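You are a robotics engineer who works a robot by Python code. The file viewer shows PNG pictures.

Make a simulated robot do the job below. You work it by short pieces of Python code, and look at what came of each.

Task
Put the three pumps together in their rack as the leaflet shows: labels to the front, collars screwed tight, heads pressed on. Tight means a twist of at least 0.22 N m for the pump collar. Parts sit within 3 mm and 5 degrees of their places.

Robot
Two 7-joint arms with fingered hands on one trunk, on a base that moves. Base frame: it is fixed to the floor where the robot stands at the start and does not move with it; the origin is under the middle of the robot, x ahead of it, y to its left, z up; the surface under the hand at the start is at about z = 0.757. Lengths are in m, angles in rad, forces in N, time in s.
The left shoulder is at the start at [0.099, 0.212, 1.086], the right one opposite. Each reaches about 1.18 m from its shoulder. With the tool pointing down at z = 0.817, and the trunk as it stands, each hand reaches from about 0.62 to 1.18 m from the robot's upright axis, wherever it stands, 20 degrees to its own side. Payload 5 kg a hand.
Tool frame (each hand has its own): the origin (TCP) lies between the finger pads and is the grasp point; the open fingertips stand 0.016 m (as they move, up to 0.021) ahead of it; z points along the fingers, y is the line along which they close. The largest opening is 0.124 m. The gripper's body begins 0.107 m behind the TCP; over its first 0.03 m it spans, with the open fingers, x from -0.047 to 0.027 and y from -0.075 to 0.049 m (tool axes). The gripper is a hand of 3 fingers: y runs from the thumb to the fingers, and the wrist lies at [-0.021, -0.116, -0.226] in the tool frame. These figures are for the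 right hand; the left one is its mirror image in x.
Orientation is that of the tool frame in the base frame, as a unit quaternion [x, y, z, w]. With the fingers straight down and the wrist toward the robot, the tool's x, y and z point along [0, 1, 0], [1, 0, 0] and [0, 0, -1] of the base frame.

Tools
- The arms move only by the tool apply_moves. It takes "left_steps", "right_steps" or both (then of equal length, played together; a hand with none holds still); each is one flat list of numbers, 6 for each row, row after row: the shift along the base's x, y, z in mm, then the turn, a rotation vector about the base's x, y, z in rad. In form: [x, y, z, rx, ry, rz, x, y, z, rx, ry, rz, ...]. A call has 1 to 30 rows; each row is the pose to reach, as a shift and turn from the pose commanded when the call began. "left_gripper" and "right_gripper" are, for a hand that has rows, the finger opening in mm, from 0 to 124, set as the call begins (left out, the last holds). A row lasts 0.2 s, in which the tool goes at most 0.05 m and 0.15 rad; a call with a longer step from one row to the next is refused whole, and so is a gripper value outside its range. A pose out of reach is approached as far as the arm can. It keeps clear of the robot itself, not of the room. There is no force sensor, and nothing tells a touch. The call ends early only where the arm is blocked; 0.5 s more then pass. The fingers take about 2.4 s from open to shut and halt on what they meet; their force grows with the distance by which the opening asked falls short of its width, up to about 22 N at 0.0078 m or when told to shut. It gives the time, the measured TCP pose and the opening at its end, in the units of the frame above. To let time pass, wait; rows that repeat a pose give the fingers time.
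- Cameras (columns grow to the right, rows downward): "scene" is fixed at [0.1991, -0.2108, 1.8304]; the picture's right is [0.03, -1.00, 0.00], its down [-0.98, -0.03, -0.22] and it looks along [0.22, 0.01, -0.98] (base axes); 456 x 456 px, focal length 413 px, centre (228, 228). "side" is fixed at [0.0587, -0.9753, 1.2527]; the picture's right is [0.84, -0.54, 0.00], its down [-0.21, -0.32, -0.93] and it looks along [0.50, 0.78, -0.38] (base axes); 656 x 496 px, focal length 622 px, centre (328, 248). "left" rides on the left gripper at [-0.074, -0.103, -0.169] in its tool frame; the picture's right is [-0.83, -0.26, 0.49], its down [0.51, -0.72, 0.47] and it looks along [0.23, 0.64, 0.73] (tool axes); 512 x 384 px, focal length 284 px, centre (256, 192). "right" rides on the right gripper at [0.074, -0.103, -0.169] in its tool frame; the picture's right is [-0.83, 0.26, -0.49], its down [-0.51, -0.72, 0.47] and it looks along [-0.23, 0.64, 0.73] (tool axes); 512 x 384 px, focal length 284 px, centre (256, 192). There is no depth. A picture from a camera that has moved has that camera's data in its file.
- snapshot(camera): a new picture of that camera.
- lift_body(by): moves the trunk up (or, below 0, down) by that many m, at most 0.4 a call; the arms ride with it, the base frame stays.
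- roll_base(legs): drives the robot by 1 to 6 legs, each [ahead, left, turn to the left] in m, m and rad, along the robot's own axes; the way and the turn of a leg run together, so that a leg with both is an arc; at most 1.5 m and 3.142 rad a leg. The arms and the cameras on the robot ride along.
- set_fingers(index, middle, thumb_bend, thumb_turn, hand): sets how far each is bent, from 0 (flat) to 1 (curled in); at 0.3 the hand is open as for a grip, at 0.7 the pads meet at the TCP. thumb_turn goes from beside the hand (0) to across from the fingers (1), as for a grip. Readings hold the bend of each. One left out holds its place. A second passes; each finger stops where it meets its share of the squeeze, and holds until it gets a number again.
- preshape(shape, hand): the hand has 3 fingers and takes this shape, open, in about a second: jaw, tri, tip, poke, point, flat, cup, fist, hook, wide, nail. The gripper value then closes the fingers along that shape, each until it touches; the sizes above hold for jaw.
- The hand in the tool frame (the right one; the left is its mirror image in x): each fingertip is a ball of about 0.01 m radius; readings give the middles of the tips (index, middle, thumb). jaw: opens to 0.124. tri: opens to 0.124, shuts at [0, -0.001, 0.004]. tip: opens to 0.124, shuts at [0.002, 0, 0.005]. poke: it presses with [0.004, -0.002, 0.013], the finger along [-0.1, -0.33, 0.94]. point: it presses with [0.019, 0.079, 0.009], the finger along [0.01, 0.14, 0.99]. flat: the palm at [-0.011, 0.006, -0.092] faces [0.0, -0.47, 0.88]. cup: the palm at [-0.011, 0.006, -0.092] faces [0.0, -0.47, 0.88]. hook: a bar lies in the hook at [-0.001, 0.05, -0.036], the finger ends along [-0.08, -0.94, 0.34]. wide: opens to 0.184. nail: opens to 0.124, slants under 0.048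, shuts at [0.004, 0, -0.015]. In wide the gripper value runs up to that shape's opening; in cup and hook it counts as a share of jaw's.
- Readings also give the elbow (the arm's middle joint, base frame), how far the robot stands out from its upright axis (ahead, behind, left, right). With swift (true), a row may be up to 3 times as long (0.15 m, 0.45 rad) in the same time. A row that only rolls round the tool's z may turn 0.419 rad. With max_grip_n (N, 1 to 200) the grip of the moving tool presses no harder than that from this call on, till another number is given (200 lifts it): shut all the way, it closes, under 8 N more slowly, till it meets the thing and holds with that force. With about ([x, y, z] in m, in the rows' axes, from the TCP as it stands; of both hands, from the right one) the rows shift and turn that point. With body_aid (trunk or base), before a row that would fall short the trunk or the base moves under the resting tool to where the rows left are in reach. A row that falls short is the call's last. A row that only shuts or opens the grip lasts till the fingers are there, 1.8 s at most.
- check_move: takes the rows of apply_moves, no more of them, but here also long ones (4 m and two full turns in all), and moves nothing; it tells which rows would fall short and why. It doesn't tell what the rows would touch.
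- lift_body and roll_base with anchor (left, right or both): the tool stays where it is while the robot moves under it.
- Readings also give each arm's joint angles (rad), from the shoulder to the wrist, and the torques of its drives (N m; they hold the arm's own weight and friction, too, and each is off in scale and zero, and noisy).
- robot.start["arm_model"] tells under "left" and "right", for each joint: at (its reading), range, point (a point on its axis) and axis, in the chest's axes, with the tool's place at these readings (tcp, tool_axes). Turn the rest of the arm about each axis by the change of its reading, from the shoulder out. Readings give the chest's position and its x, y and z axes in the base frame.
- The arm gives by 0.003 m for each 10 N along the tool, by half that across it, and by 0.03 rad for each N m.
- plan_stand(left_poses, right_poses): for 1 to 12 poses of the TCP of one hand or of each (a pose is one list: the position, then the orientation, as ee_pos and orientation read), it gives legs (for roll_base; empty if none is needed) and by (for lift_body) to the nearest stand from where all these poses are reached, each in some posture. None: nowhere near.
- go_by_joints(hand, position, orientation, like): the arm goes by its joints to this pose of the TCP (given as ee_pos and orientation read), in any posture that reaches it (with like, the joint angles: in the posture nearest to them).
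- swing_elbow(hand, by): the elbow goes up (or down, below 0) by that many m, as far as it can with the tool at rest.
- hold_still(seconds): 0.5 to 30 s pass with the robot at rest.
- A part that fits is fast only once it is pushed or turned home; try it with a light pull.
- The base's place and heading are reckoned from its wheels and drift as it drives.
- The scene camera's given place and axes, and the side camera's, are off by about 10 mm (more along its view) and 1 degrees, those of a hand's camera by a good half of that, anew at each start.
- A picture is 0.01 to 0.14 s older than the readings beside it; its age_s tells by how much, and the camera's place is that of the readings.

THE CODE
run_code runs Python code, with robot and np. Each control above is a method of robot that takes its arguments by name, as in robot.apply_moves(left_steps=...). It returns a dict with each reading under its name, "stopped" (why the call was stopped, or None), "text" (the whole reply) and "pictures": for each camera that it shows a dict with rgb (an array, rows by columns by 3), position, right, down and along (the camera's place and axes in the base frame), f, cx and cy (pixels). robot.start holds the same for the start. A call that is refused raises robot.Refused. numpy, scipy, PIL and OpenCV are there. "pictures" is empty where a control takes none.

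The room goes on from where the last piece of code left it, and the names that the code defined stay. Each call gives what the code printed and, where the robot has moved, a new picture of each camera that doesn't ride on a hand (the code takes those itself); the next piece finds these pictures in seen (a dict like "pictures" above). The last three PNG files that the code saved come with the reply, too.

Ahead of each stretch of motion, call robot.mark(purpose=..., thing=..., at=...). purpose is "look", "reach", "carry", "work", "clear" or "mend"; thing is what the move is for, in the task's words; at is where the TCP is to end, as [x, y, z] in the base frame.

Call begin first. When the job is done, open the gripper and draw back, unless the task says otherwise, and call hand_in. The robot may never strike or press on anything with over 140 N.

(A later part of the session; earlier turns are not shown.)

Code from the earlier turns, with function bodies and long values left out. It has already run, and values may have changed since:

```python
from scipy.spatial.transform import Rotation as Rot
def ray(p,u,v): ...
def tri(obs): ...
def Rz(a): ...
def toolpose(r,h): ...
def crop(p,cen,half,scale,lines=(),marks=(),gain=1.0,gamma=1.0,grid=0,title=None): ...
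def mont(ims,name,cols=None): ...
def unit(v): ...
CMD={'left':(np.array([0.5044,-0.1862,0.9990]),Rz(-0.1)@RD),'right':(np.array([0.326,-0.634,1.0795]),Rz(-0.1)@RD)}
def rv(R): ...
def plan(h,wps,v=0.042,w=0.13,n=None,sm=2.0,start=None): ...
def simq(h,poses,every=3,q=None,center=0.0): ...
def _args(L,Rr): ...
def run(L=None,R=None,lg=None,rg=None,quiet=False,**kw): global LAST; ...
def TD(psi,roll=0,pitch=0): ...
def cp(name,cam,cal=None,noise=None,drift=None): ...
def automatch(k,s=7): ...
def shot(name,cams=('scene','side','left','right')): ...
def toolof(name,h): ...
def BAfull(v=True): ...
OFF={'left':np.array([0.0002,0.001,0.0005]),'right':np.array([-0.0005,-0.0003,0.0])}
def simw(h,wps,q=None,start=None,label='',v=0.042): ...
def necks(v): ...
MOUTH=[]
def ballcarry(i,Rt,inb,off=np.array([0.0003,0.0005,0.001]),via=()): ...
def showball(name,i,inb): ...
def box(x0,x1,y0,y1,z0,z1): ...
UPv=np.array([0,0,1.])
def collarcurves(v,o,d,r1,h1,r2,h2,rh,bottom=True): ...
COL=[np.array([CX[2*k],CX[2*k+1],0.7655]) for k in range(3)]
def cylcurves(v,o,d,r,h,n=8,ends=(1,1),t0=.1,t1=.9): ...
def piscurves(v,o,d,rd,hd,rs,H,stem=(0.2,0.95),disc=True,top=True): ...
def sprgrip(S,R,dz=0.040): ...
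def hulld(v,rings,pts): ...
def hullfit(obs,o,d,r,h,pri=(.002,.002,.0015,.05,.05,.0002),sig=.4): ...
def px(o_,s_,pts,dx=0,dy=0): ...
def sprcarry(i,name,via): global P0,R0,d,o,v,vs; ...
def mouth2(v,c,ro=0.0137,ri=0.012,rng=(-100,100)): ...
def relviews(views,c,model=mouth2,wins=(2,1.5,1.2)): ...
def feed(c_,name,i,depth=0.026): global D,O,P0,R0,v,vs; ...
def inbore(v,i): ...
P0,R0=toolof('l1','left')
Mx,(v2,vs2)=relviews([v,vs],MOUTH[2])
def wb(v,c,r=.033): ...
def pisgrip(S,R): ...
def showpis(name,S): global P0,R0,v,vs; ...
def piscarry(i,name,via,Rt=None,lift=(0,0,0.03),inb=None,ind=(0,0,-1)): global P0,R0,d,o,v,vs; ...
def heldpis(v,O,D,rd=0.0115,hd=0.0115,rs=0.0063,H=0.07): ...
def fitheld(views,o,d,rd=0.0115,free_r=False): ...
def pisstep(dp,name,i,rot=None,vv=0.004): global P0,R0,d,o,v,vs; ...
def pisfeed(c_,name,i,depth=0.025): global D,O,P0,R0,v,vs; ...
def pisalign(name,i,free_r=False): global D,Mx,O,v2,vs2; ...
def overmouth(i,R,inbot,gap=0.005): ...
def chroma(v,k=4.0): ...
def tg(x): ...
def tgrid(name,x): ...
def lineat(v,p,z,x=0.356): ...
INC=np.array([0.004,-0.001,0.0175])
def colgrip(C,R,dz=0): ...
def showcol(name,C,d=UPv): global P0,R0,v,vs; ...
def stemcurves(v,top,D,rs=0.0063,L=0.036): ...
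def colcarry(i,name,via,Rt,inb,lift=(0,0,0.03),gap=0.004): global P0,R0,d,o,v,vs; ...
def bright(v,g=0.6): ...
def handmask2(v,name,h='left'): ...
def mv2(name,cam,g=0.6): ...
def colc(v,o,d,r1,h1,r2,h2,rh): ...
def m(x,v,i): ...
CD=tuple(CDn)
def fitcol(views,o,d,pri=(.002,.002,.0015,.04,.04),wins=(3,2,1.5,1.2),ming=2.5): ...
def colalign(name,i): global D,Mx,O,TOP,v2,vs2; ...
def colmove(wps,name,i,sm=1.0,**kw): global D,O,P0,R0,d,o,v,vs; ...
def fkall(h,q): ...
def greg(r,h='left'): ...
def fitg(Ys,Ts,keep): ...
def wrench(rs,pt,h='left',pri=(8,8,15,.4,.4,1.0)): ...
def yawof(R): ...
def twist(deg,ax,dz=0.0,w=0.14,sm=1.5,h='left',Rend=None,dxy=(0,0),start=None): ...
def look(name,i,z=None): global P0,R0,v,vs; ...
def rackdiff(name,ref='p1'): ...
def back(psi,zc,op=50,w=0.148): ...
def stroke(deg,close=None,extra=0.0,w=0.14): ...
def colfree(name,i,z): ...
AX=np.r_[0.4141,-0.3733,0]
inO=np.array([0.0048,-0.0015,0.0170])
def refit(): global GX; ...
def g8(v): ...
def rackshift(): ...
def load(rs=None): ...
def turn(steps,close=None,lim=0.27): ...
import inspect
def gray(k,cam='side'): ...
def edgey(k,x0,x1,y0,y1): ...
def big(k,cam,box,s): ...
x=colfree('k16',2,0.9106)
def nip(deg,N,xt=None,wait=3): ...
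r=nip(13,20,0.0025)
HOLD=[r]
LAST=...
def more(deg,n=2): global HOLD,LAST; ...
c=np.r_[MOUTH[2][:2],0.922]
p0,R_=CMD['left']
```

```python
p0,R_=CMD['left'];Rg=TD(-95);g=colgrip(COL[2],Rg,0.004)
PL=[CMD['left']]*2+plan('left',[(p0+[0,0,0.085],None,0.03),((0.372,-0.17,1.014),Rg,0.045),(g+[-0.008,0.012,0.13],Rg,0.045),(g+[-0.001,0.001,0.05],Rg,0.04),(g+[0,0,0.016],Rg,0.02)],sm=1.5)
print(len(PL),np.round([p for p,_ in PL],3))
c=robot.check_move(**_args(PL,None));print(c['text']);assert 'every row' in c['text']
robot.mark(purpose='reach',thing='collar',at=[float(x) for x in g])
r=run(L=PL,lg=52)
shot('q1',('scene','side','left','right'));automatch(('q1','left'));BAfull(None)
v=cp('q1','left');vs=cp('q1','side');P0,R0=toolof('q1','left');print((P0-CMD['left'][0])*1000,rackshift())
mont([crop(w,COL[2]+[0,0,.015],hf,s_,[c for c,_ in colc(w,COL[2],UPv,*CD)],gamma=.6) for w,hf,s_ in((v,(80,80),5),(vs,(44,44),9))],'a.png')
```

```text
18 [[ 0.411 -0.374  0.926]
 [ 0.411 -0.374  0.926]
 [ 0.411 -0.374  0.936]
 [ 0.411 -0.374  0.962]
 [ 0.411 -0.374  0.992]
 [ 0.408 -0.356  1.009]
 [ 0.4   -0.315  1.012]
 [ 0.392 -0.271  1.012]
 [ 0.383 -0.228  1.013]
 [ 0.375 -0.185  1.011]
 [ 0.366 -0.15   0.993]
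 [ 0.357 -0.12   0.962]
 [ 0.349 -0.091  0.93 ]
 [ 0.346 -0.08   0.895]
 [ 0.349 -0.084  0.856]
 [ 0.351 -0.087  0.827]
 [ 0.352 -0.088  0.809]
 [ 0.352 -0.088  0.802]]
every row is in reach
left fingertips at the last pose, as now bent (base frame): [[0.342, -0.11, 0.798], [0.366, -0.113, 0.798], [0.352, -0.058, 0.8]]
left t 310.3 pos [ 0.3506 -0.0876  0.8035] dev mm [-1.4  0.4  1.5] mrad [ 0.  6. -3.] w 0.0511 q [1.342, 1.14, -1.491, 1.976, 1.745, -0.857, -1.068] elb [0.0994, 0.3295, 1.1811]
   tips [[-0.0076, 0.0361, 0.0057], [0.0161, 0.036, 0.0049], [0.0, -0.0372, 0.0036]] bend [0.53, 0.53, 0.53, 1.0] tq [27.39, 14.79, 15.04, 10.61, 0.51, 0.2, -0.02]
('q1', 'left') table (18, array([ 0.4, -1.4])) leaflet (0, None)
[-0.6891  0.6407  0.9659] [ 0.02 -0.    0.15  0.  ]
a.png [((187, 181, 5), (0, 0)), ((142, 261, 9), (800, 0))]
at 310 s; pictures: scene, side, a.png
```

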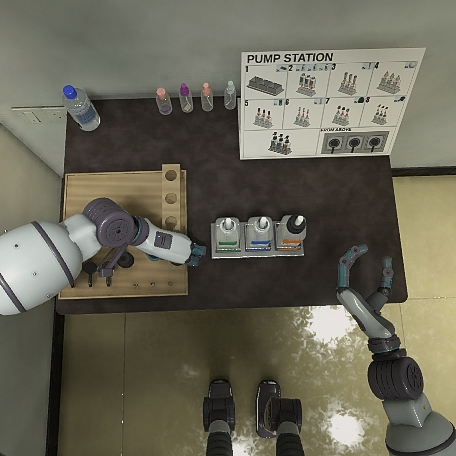

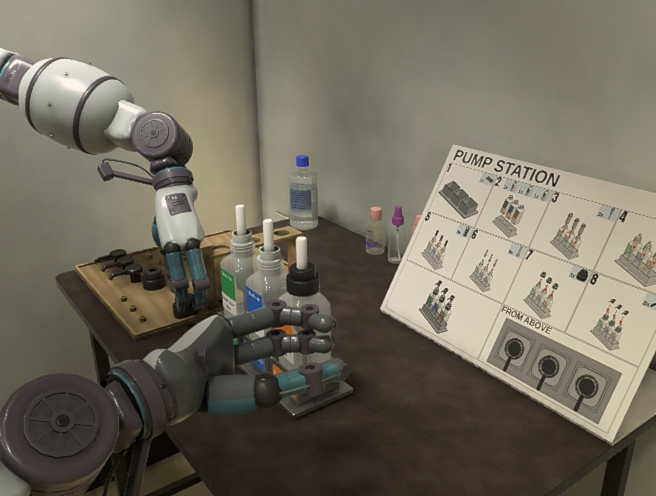

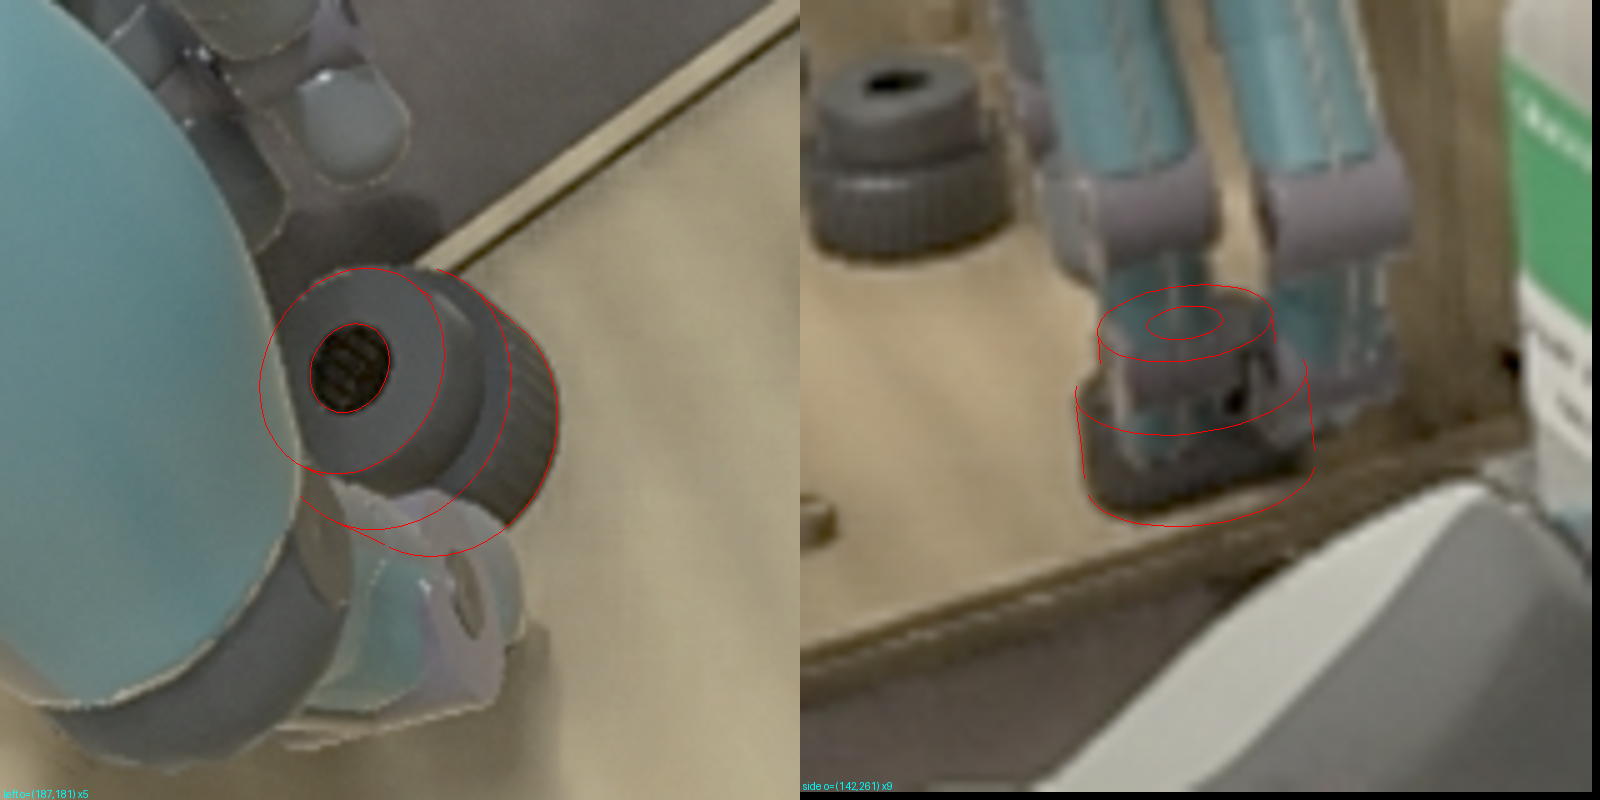

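```python
g2=g+[0.0007,0,-0.0005]
r=run(L=plan('left',[(g2,Rg,0.012)],sm=1.0),quiet=True)
r=run(L=[CMD['left']]*3,lg=0,max_grip_n=10)
print(np.round(load()[0],2))
shot('q2',('scene','side','left'));automatch(('q2','left'));BAfull(None)
v=cp('q2','left');vs=cp('q2','side');P0,R0=toolof('q2','left');print((P0-CMD['left'][0])*1000)
O,D,T=fitcol([bright(v)],COL[2],UPv);print(O,D,'in tool',R0.T@(O-P0),R0.T@D)
mont([crop(w,COL[2]+[0,0,.015],hf,s_,[c for c,_ in colc(w,COL[2],UPv,*CD)],gamma=.6) for w,hf,s_ in((v,(66,66),6),(vs,(44,44),9))],'a.png')
```

```text
left t 312.9 pos [ 0.3519 -0.0879  0.7872] dev mm [-0.8  0.1  1.7] mrad [ 0.  4. -3.] w 0.0333 q [1.34, 1.127, -1.517, 1.953, 1.745, -0.831, -1.089] elb [0.1025, 0.3308, 1.176]
   tips [[-0.0094, 0.0243, 0.0052], [0.016, 0.0251, 0.0049], [0.0001, -0.0287, 0.0033]] bend [0.6, 0.6, 0.58, 1.0] tq [27.55, 15.1, 14.64, 10.83, 0.63, -0.02, -0.05]
[-0.46  0.73  0.84 -0.08 -0.01  0.01]
('q2', 'left') table (16, array([ 0.2, -1.5])) leaflet (1, array([ 1.1, -3.4]))
[-0.0547  0.8473  0.9792]
fit [(89, 144, 0.17)]
[ 0.1  0.2  1.  -3.7 28.7] [0.18 0.45 0.71 7.2  6.09]
[ 0.3564 -0.0865  0.7665] [-0.0287 -0.0037  0.9996] in tool [ 0.0037 -0.001   0.0199] [-0.0314  0.006  -0.9995]
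a.png [((192, 187, 6), (0, 0)), ((142, 261, 9), (792, 0))]
at 313 s; pictures: scene, side, a.png
```

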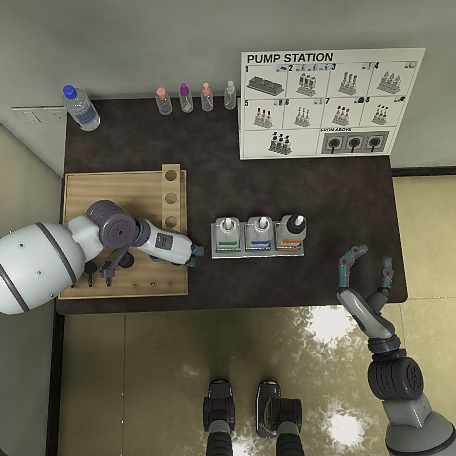

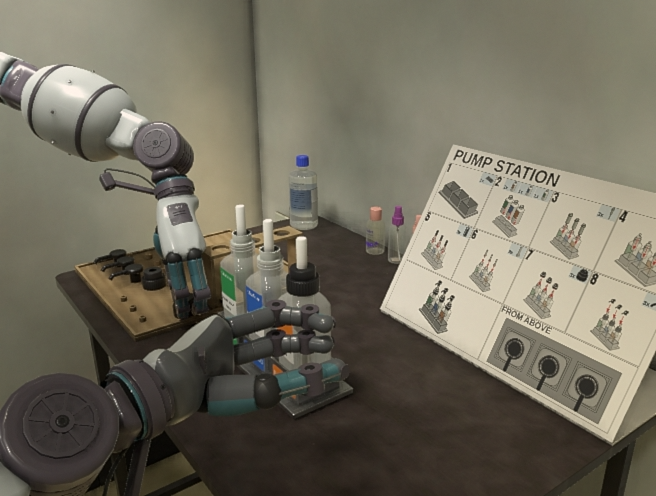

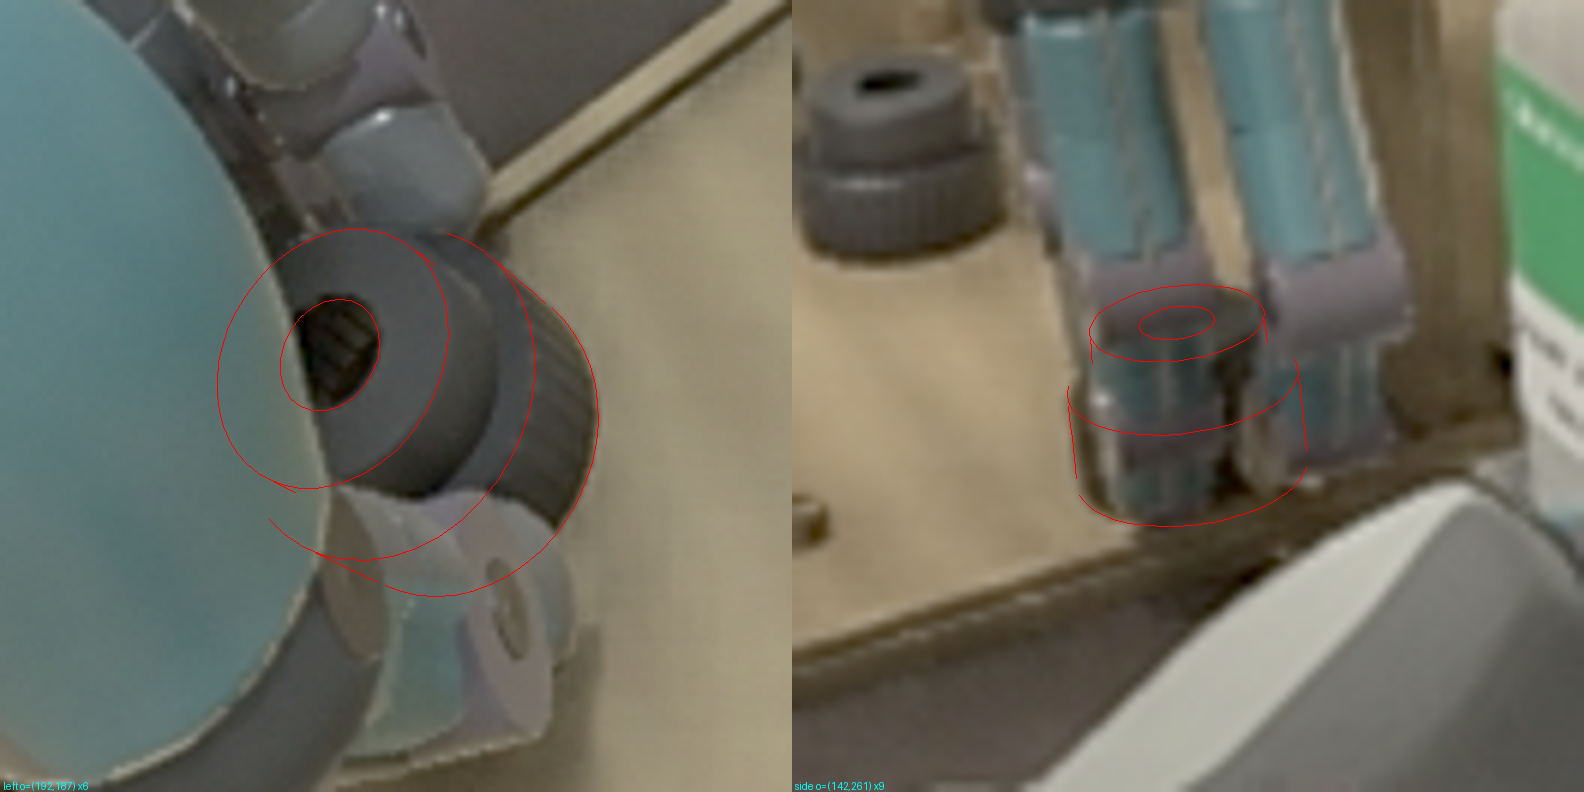

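```python
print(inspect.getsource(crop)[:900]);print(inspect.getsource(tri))
ims=[]
for k in('k16','k17'):
    P_,R_=toolof(k,'left');c=P_+R_@np.array([0,0.05,-0.025])
    ims+=[crop(cp(k,'side'),c,(36,36),7,gamma=.6,grid=10),crop(cp(k,'left'),c,(50,50),5,gamma=.6,grid=10)]
mont(ims,'a.png',2)
```

```text
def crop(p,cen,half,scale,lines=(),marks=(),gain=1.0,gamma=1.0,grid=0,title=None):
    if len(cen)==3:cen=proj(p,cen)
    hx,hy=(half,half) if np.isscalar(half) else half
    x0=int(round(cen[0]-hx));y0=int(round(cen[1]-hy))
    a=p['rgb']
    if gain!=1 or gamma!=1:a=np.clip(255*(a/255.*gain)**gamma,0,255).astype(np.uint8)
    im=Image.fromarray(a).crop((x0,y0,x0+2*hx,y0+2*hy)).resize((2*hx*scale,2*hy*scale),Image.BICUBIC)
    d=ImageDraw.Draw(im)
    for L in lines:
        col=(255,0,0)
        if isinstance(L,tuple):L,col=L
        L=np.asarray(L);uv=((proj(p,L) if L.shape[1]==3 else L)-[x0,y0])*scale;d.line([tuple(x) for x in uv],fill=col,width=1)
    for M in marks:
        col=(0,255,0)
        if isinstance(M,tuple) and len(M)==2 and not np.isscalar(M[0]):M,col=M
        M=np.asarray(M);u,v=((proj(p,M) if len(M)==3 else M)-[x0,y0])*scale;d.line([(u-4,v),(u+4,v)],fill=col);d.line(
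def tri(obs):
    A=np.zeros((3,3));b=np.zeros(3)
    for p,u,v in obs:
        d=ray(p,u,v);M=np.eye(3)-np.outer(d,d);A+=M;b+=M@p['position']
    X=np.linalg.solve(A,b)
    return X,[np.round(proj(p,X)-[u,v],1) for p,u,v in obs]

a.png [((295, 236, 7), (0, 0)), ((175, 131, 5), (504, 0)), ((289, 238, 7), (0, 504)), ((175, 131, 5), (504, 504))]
at 313 s; pictures: a.png
```

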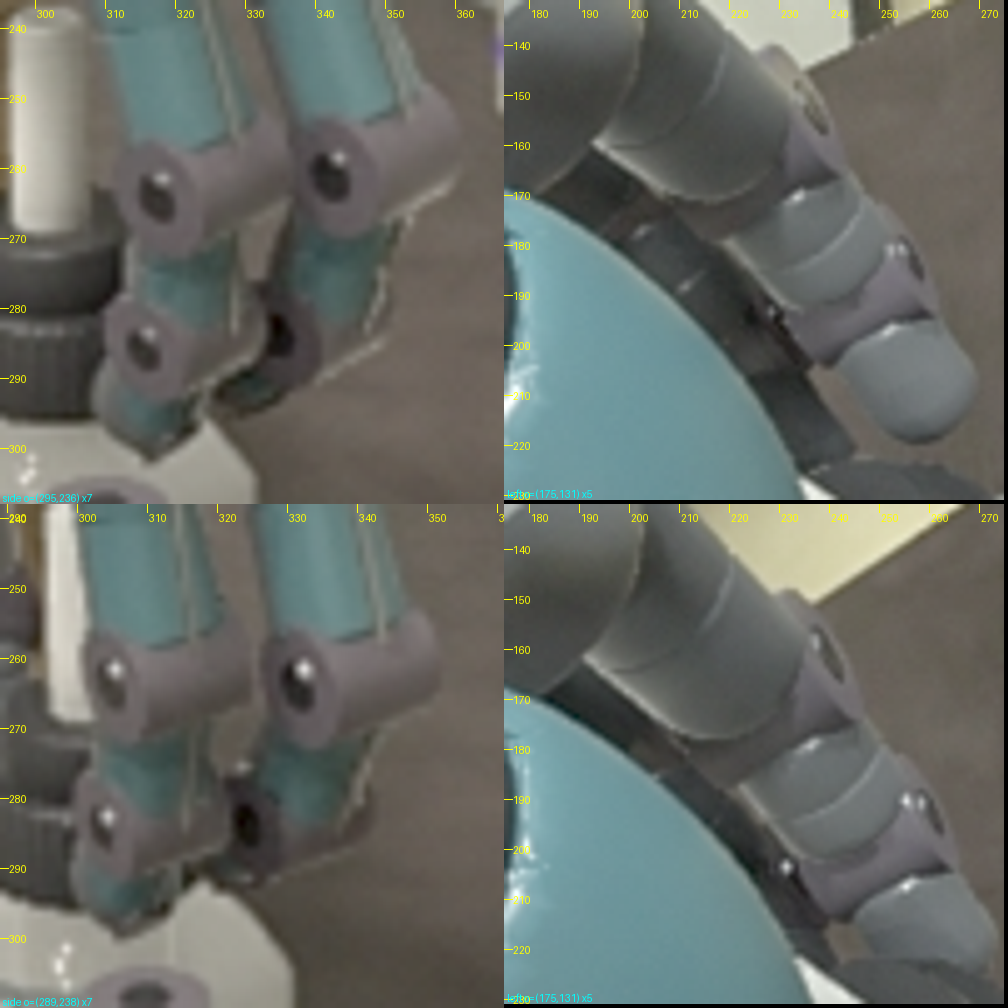

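```python
for k,obs in(('k16',[((317.4,264.3),(236.3,152.3)),((315.6,285.8),(256.2,183.2))]),('k17',[((305.1,263.2),(239.3,160.3)),((304.1,283.9),(259.8,192.6))])):
    P_,R_=toolof(k,'left')
    for a,b in obs:
        X,e=tri([(cp(k,'side'),*a),(cp(k,'left'),*b)]);print(k,np.round(R_.T@(X-P_),4),e)
# middle knuckle: side views only, closed hand at several yaws
P_,R_=toolof('k17','left');vs_=cp('k17','side')
for x_ in(0.008,0.011,0.014):
    d_=ray(vs_,331.3,263.0);o_=R_.T@(vs_['position']-P_);dd=R_.T@d_;t=(x_-o_[0])/dd[0];print('mid closed',np.round(o_+t*dd,4))
P_,R_=toolof('k16','left')
for x_ in(0.008,0.011,0.014):
    d_=ray(vs_,342.2,260.9);o_=R_.T@(vs_['position']-P_);dd=R_.T@d_;t=(x_-o_[0])/dd[0];print('mid open',np.round(o_+t*dd,4))
```

```text
k16 [-0.0227  0.0502 -0.0426] [array([ 0., -0.]), array([0.1, 0. ])]
k16 [-0.0191  0.0434 -0.0118] [array([-0.,  0.]), array([-0.1, -0. ])]
k17 [-0.0223  0.0424 -0.042 ] [array([-0.2,  0.1]), array([-0.4, -0. ])]
k17 [-0.0189  0.0338 -0.0113] [array([-0.2,  0.1]), array([-0.4,  0. ])]
mid closed [ 0.008   0.0521 -0.038 ]
mid closed [ 0.011   0.0479 -0.0357]
mid closed [ 0.014   0.0437 -0.0334]
mid open [ 0.008   0.0612 -0.0398]
mid open [ 0.011   0.0586 -0.038 ]
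mid open [ 0.014   0.056  -0.0363]
at 313 s; pictures: none, as the robot has not moved
```

```python
inb=np.array([0.0037,-0.001,0.0205])
colcarry(1,'q3',[((0.350,-0.092,0.90),TD(-90),0.045),((0.372,-0.15,1.02),TD(-72),0.045)],TD(-50),inb)
colalign('q3',1)
```

```text
[ 0.4071 -0.2968  1.003 ] 13
l 2 [ 0.352 -0.089  0.836] [ 1.39  1.17 -1.49  2.03  1.75 -0.87 -1.  ] err 0.0 marg 0.49 elb [0.09 0.34 1.19]
l 5 [ 0.36  -0.119  0.956] [ 1.54  1.21 -1.42  2.19  1.66 -0.9  -0.57] err 0.0 marg 0.32 elb [0.09 0.35 1.23]
l 8 [ 0.385 -0.205  1.018] [ 1.65  1.05 -1.41  2.27  1.34 -0.96  0.13] err 0.0 marg 0.24 elb [0.16 0.31 1.24]
l 11 [ 0.407 -0.294  1.006] [ 1.64  0.83 -1.43  2.25  1.02 -1.08  0.61] err 0.0 marg 0.27 elb [0.24 0.24 1.21]
l 12 [ 0.407 -0.297  1.003] [ 1.64  0.82 -1.43  2.24  1.01 -1.08  0.61] err 0.0 marg 0.27 elb [0.24 0.24 1.21]
every row is in reach
left fingertips at the last pose, as now bent (base frame): [[0.415, -0.32, 0.999], [0.435, -0.305, 0.999], [0.388, -0.274, 1.001]]
left t 316.0 pos [ 0.4067 -0.2968  1.0046] dev mm [-0.4 -0.   1.6] mrad [ 1. -2. -2.] w 0.0331 q [1.614, 0.819, -1.412, 2.244, 1.014, -1.096, 0.599] elb [0.2405, 0.2333, 1.208]
   tips [[-0.0094, 0.0243, 0.0052], [0.0153, 0.0253, 0.0047], [0.0001, -0.0287, 0.0033]] bend [0.6, 0.6, 0.58, 1.0] tq [34.06, 5.45, 15.93, 7.82, -0.88, 0.8, -0.06]
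('q3', 'left') table (23, array([ 0.1, -2.2])) leaflet (12, array([ 1., -4.]))
[-0.3494  0.5804  1.6752]
a.png [((206, 197, 6), (0, 0)), ((223, 181, 9), (792, 0))]
fit [(18, 22, 0.16), (37, 38, 0.25)]
left shift px [0.14 0.22]
side shift px [ 0.31 -0.15]
mouth [ 0.41   -0.2937  0.9395] [-0.4553 -0.8838  0.0718]
fit [(26, 28, 0.23)]
stem top across side view vs mouth -0.7405384463860163 earlier -0.8399478936404186
fit [(61, 144, 0.29), (89, 144, 0.34)]
[  0.2  -0.1   0.2 -32.3  32.1] [0.17 0.17 0.11 6.85 6.22]
bottom rel mouth [-0.8564  0.6074 44.8432] hole rel mouth [-1.833  -0.4087 74.8101] D [-0.0326 -0.0339  0.9989] in tool [ 0.0038 -0.0008  0.0203] [-0.0453  0.0042 -0.999 ] STEM rel mouth [-0.537   0.7849 40.0061]
b.png [((213, 204, 7), (0, 0)), ((228, 181, 10), (800, 0))]
at 316 s; pictures: scene, side, a.png, b.png
```

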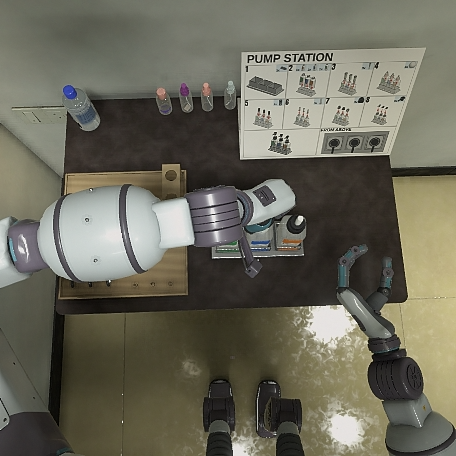

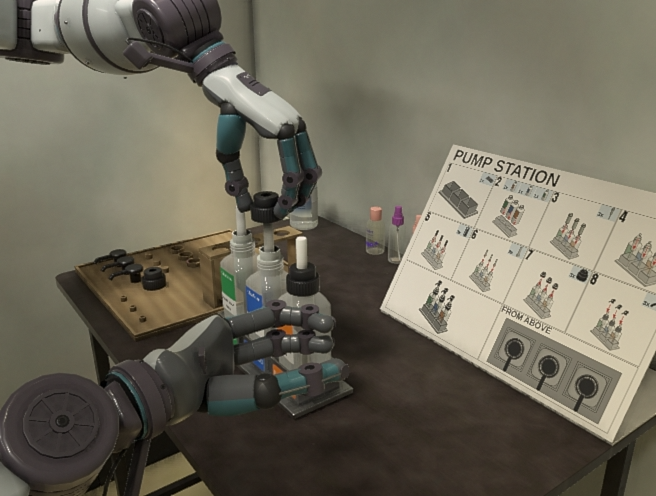

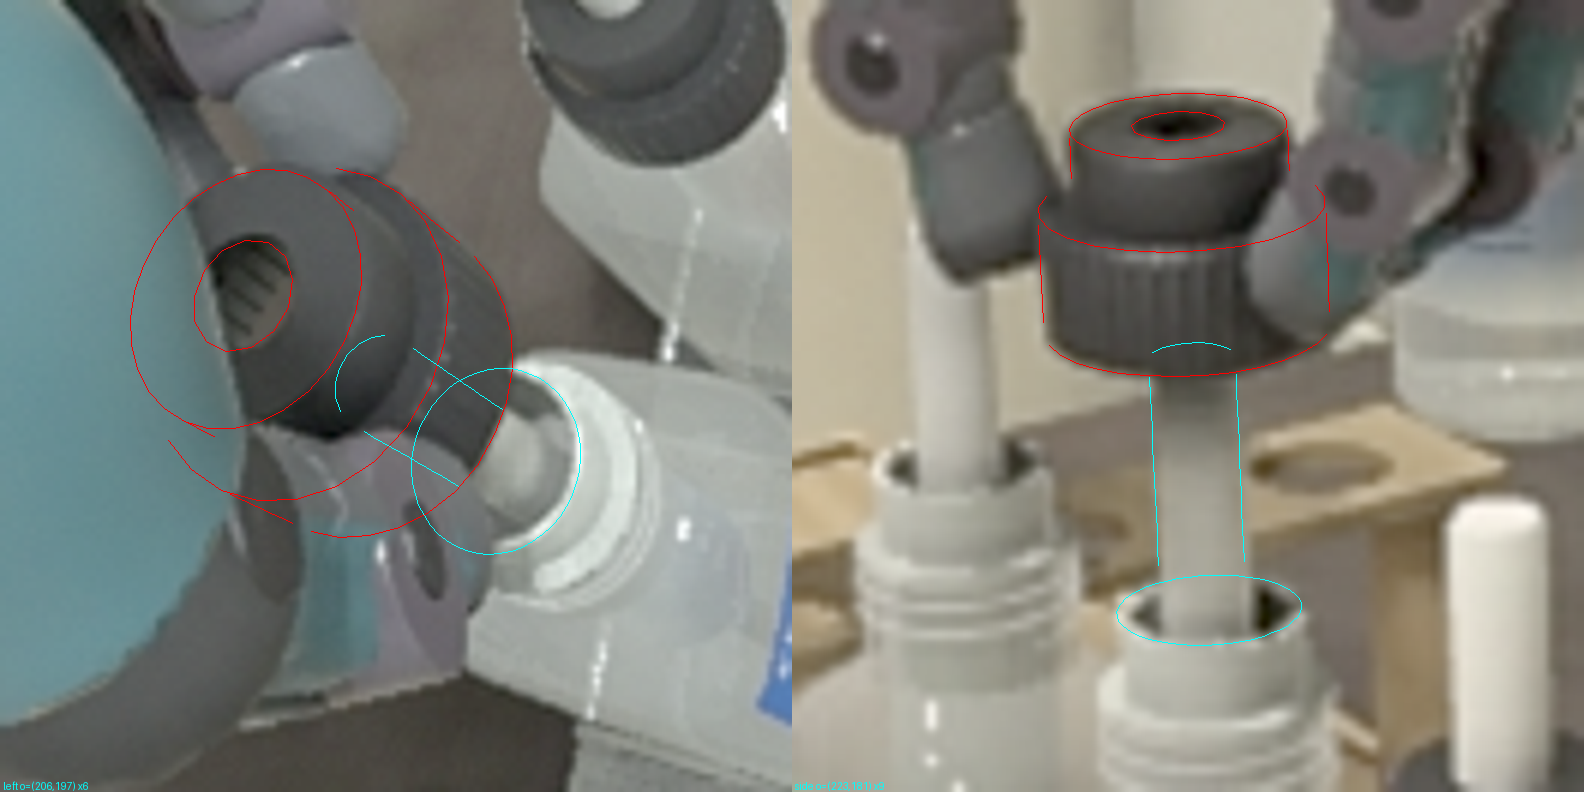

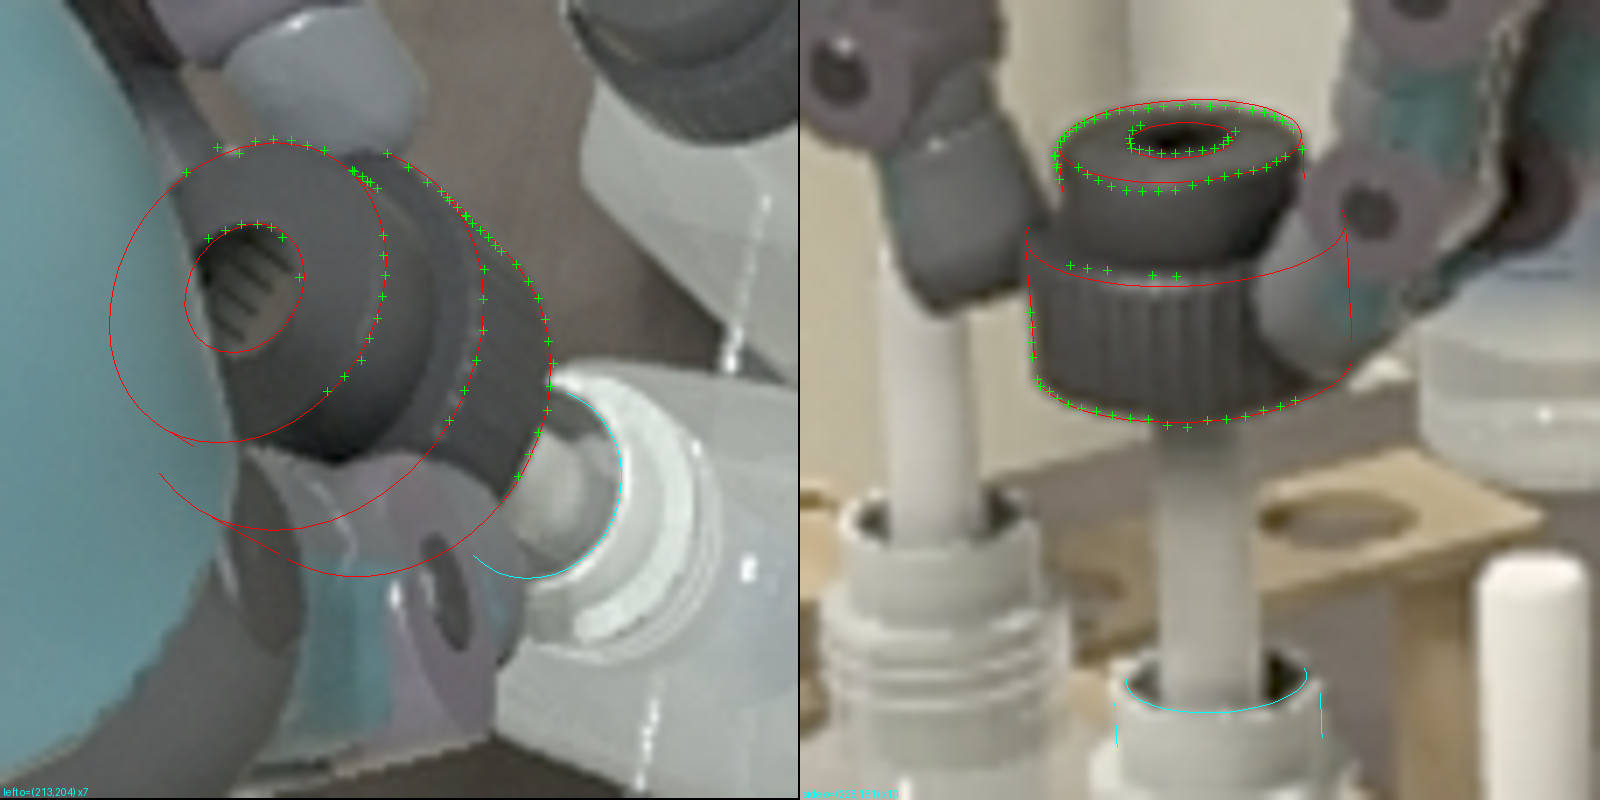

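```python
Dt=unit(D+0.011*R0[:,0]);rot=Rot.from_rotvec(np.cross(Dt,UPv)).as_matrix();D=Dt;O=TOP-D*0.03
sh=np.array([0.0010,0.0007,0])
robot.mark(purpose='carry',thing='collar',at=[0.407,-0.297,0.938])
colmove([(sh+[0,0,-0.022],0.014,rot),(sh+[0,0,-0.039],0.007,rot)],'q4',1)
print(np.round(load()[0],2),O,D)
```

```text
left t 317.4 pos [ 0.4066 -0.2966  0.9653] dev mm [-1.2 -0.3  1.2] mrad [-3. -1. -4.] w 0.032 q [1.545, 0.829, -1.426, 2.211, 0.976, -1.023, 0.576] elb [0.2296, 0.2375, 1.1805]
   tips [[-0.0084, 0.0237, 0.0052], [0.0155, 0.0248, 0.0052], [-0.0017, -0.0298, 0.0036]] bend [0.6, 0.6, 0.58, 1.0] tq [33.88, 6.52, 15.91, 9.64, -0.87, 0.87, 0.02]
('q4', 'left') table (17, array([-0. , -1.2])) leaflet (15, array([ 1.2, -3. ]))
[0.4928 0.2326 1.0756]
a.png [((203, 197, 7), (0, 0)), ((229, 197, 10), (800, 0))]
[-0.73  0.84  0.08 -0.23 -0.24  0.17] [ 0.41   -0.2939  0.9447] [-0.0019  0.0045  1.    ]
at 317 s; pictures: scene, side, a.png
```

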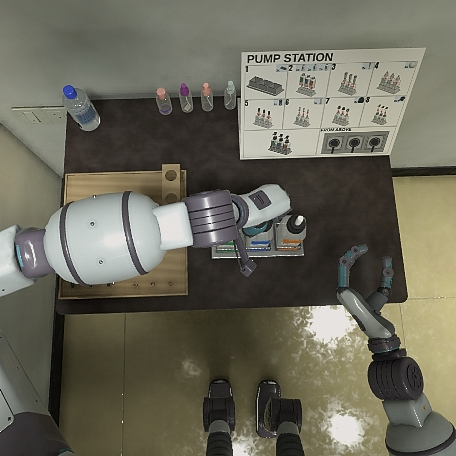

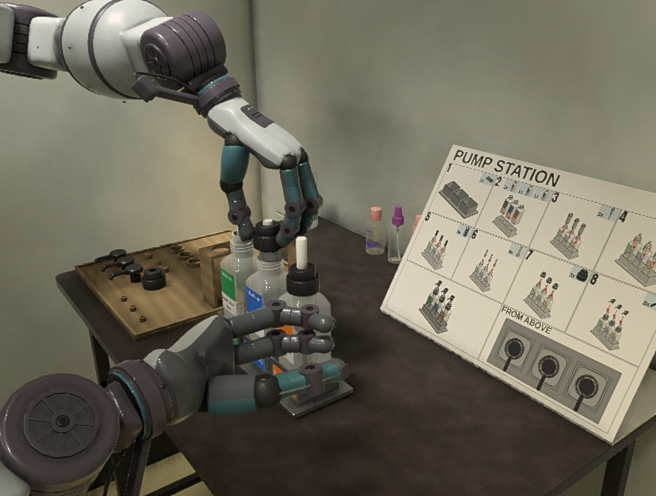

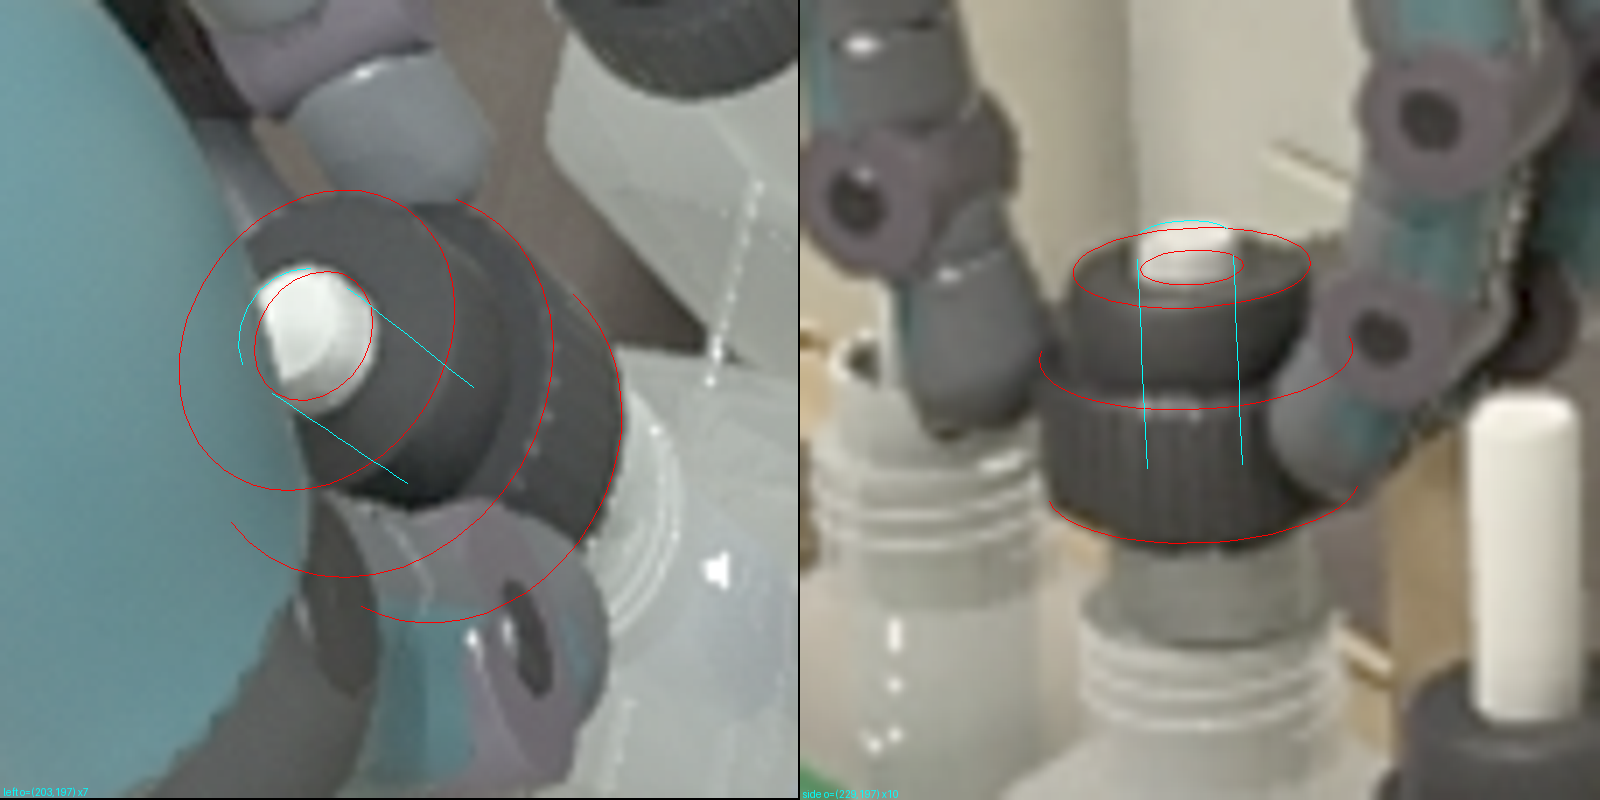

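```python
x=colfree('q4',1,0.9445)
O=x[:3].copy();Df=unit(np.r_[x[3:5],1]);print('in tool',R0.T@(O-P0),R0.T@Df, Mx)
p0,R_=CMD['left'];ax=np.r_[(O-(P0-p0))[:2],p0[2]];print('ax',ax)
for dg in(60,70,80):
    PL=twist(dg,ax,-0.012)+[]
    simq('left',PL,99);print(robot.check_move(**_args(PL,None))['text'][:200])
print([ (j['range']) for j in robot.start['arm_model']['left']['joints']] if 'joints' in robot.start['arm_model']['left'] else robot.start['arm_model']['left'].keys())
```

```text
fit [(41, 78, 0.25), (54, 78, 0.35)]
collar [ 0.4097 -0.2934  0.9443 -0.0084 -0.0037] [0.16 0.18 0.16 6.18 6.85]
b.png [((201, 196, 7), (0, 0)), ((235, 202, 12), (798, 0))]
in tool [ 0.0035 -0.0014  0.0208] [-0.0446  0.0064 -0.999 ] [ 0.41   -0.2937  0.9395]
ax [ 0.4092 -0.2936  0.9641]
l 8 [ 0.411 -0.296  0.952] [ 1.42  0.6  -1.38  2.27  0.51 -1.8   1.64] err 0.0 marg 0.2 elb [0.27 0.15 1.11]
every row is in reach
left fingertips at the last pose, as now bent (base frame): [[0.436, -0.3, 0.949], [0.432, -0.276, 0.948], [0.381, -0.302, 0.949]]
l 10 [ 0.411 -0.296  0.952] [ 1.4   0.55 -1.36  2.24  0.51 -1.94  1.77] err 0.0 marg 0.07 elb [0.27 0.13 1.1 ]
every row is in reach
left fingertips at the last pose, as now bent (base frame): [[0.436, -0.295, 0.949], [0.429, -0.272, 0.948], [0.383, -0.307, 0.949]]
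l 11 [ 0.412 -0.295  0.952] [ 1.49  0.51 -1.45  2.21  0.6  -2.01  2.  ] err 0.004 marg 0.0 elb [0.3  0.11 1.13]
every row is in reach
left fingertips at the last pose, as now bent (base frame): [[0.436, -0.29, 0.949], [0.425, -0.269, 0.948], [0.386, -0.311, 0.949]]
dict_keys(['at', 'range', 'point', 'axis', 'slides', 'tcp', 'tool_axes'])
at 317 s; pictures: scene, side, b.png
```

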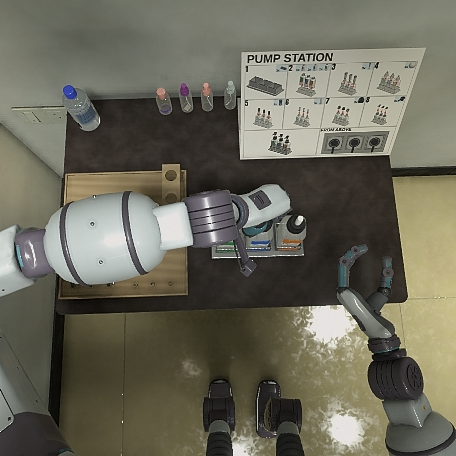

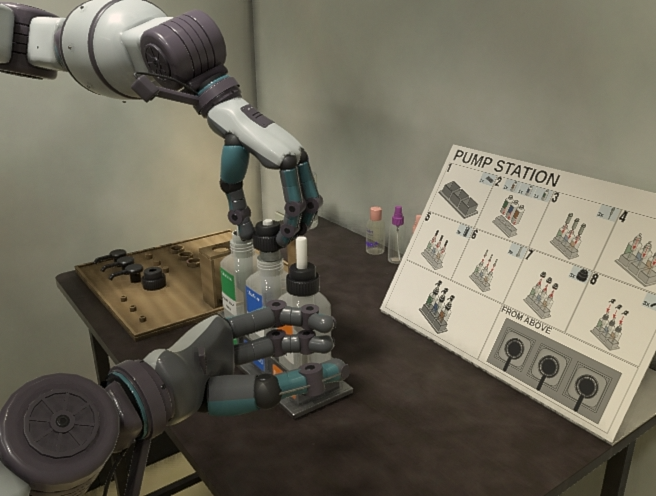

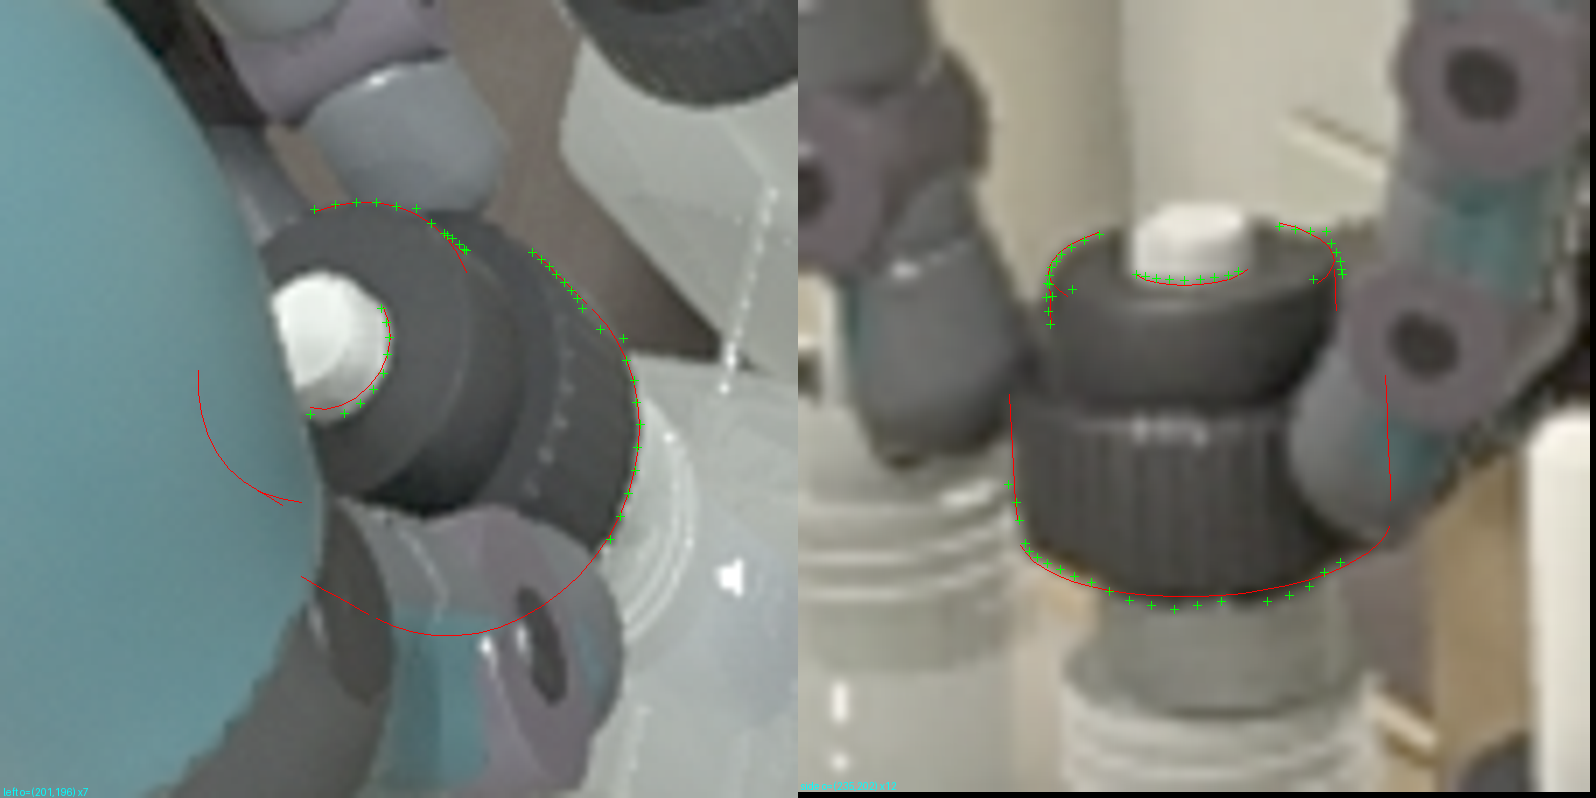

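```python
inO=R0.T@(O-P0);inD=R0.T@UPv
AX=np.array([0.4097,-0.2943,0])
def windon(dg,z0,zend=0.917,zrot=0.931):
    p0,R_=CMD['left'];ax=np.r_[(p0+R_@inO)[:2],p0[2]];dxy=AX[:2]-ax[:2];W=[]
    for f in(1/3,2/3,1):
        Z=Rz(dg*f);W.append((ax+Z@(p0-ax)+np.r_[dxy,zrot-z0]*f,Z@R_))
    W.append((W[-1][0]+[0,0,zend-zrot],W[-1][1],0.005));print('dxy',dxy)
    return plan('left',W,w=0.14,sm=1.2)
PL=windon(65,O[2])
c=robot.check_move(**_args(PL,None));assert 'every row' in c['text'];print(len(PL))
robot.mark(purpose='carry',thing='collar',at=[float(x) for x in PL[-1][0]])
r=run(L=PL)
look('q5',1);x=colfree('q5',1,0.9187);print(rackshift(),'in tool',R0.T@(x[:3]-P0))
```

```text
dxy [ 0.0006 -0.0007]
13
left t 320.2 pos [ 0.4114 -0.2954  0.9376] dev mm [-0.2  1.3  0.7] mrad [ 3.  2. -1.] w 0.032 q [1.41, 0.574, -1.395, 2.248, 0.497, -1.859, 1.714] elb [0.2713, 0.1408, 1.1009]
   tips [[-0.0087, 0.024, 0.0053], [0.0155, 0.0248, 0.0052], [0.0004, -0.0287, 0.0038]] bend [0.61, 0.6, 0.59, 1.0] tq [32.31, 4.55, 11.91, 9.36, -1.23, -0.37, -0.09]
('q5', 'left') table (8, array([-0.6, -1. ])) leaflet (28, array([ 0.6, -0.9]))
yaw 14.9 [0.7643 0.6639 2.0393]
collar [ 0.4104 -0.2935  0.918 ] wrench [ 1.72 -0.3  -6.01  0.07  0.07  0.05]
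a.png [((203, 198, 7), (0, 0)), ((230, 212, 10), (800, 0))]
fit [(38, 78, 0.2), (42, 78, 0.24)]
collar [ 0.4102 -0.2933  0.9192 -0.002  -0.0107] [0.21 0.15 0.22 7.44 6.19]
b.png [((200, 196, 7), (0, 0)), ((237, 220, 12), (798, 0))]
[0.02 0.   0.17 0.  ] in tool [ 0.0038 -0.0016  0.0196]
at 320 s; pictures: scene, side, a.png, b.png
```

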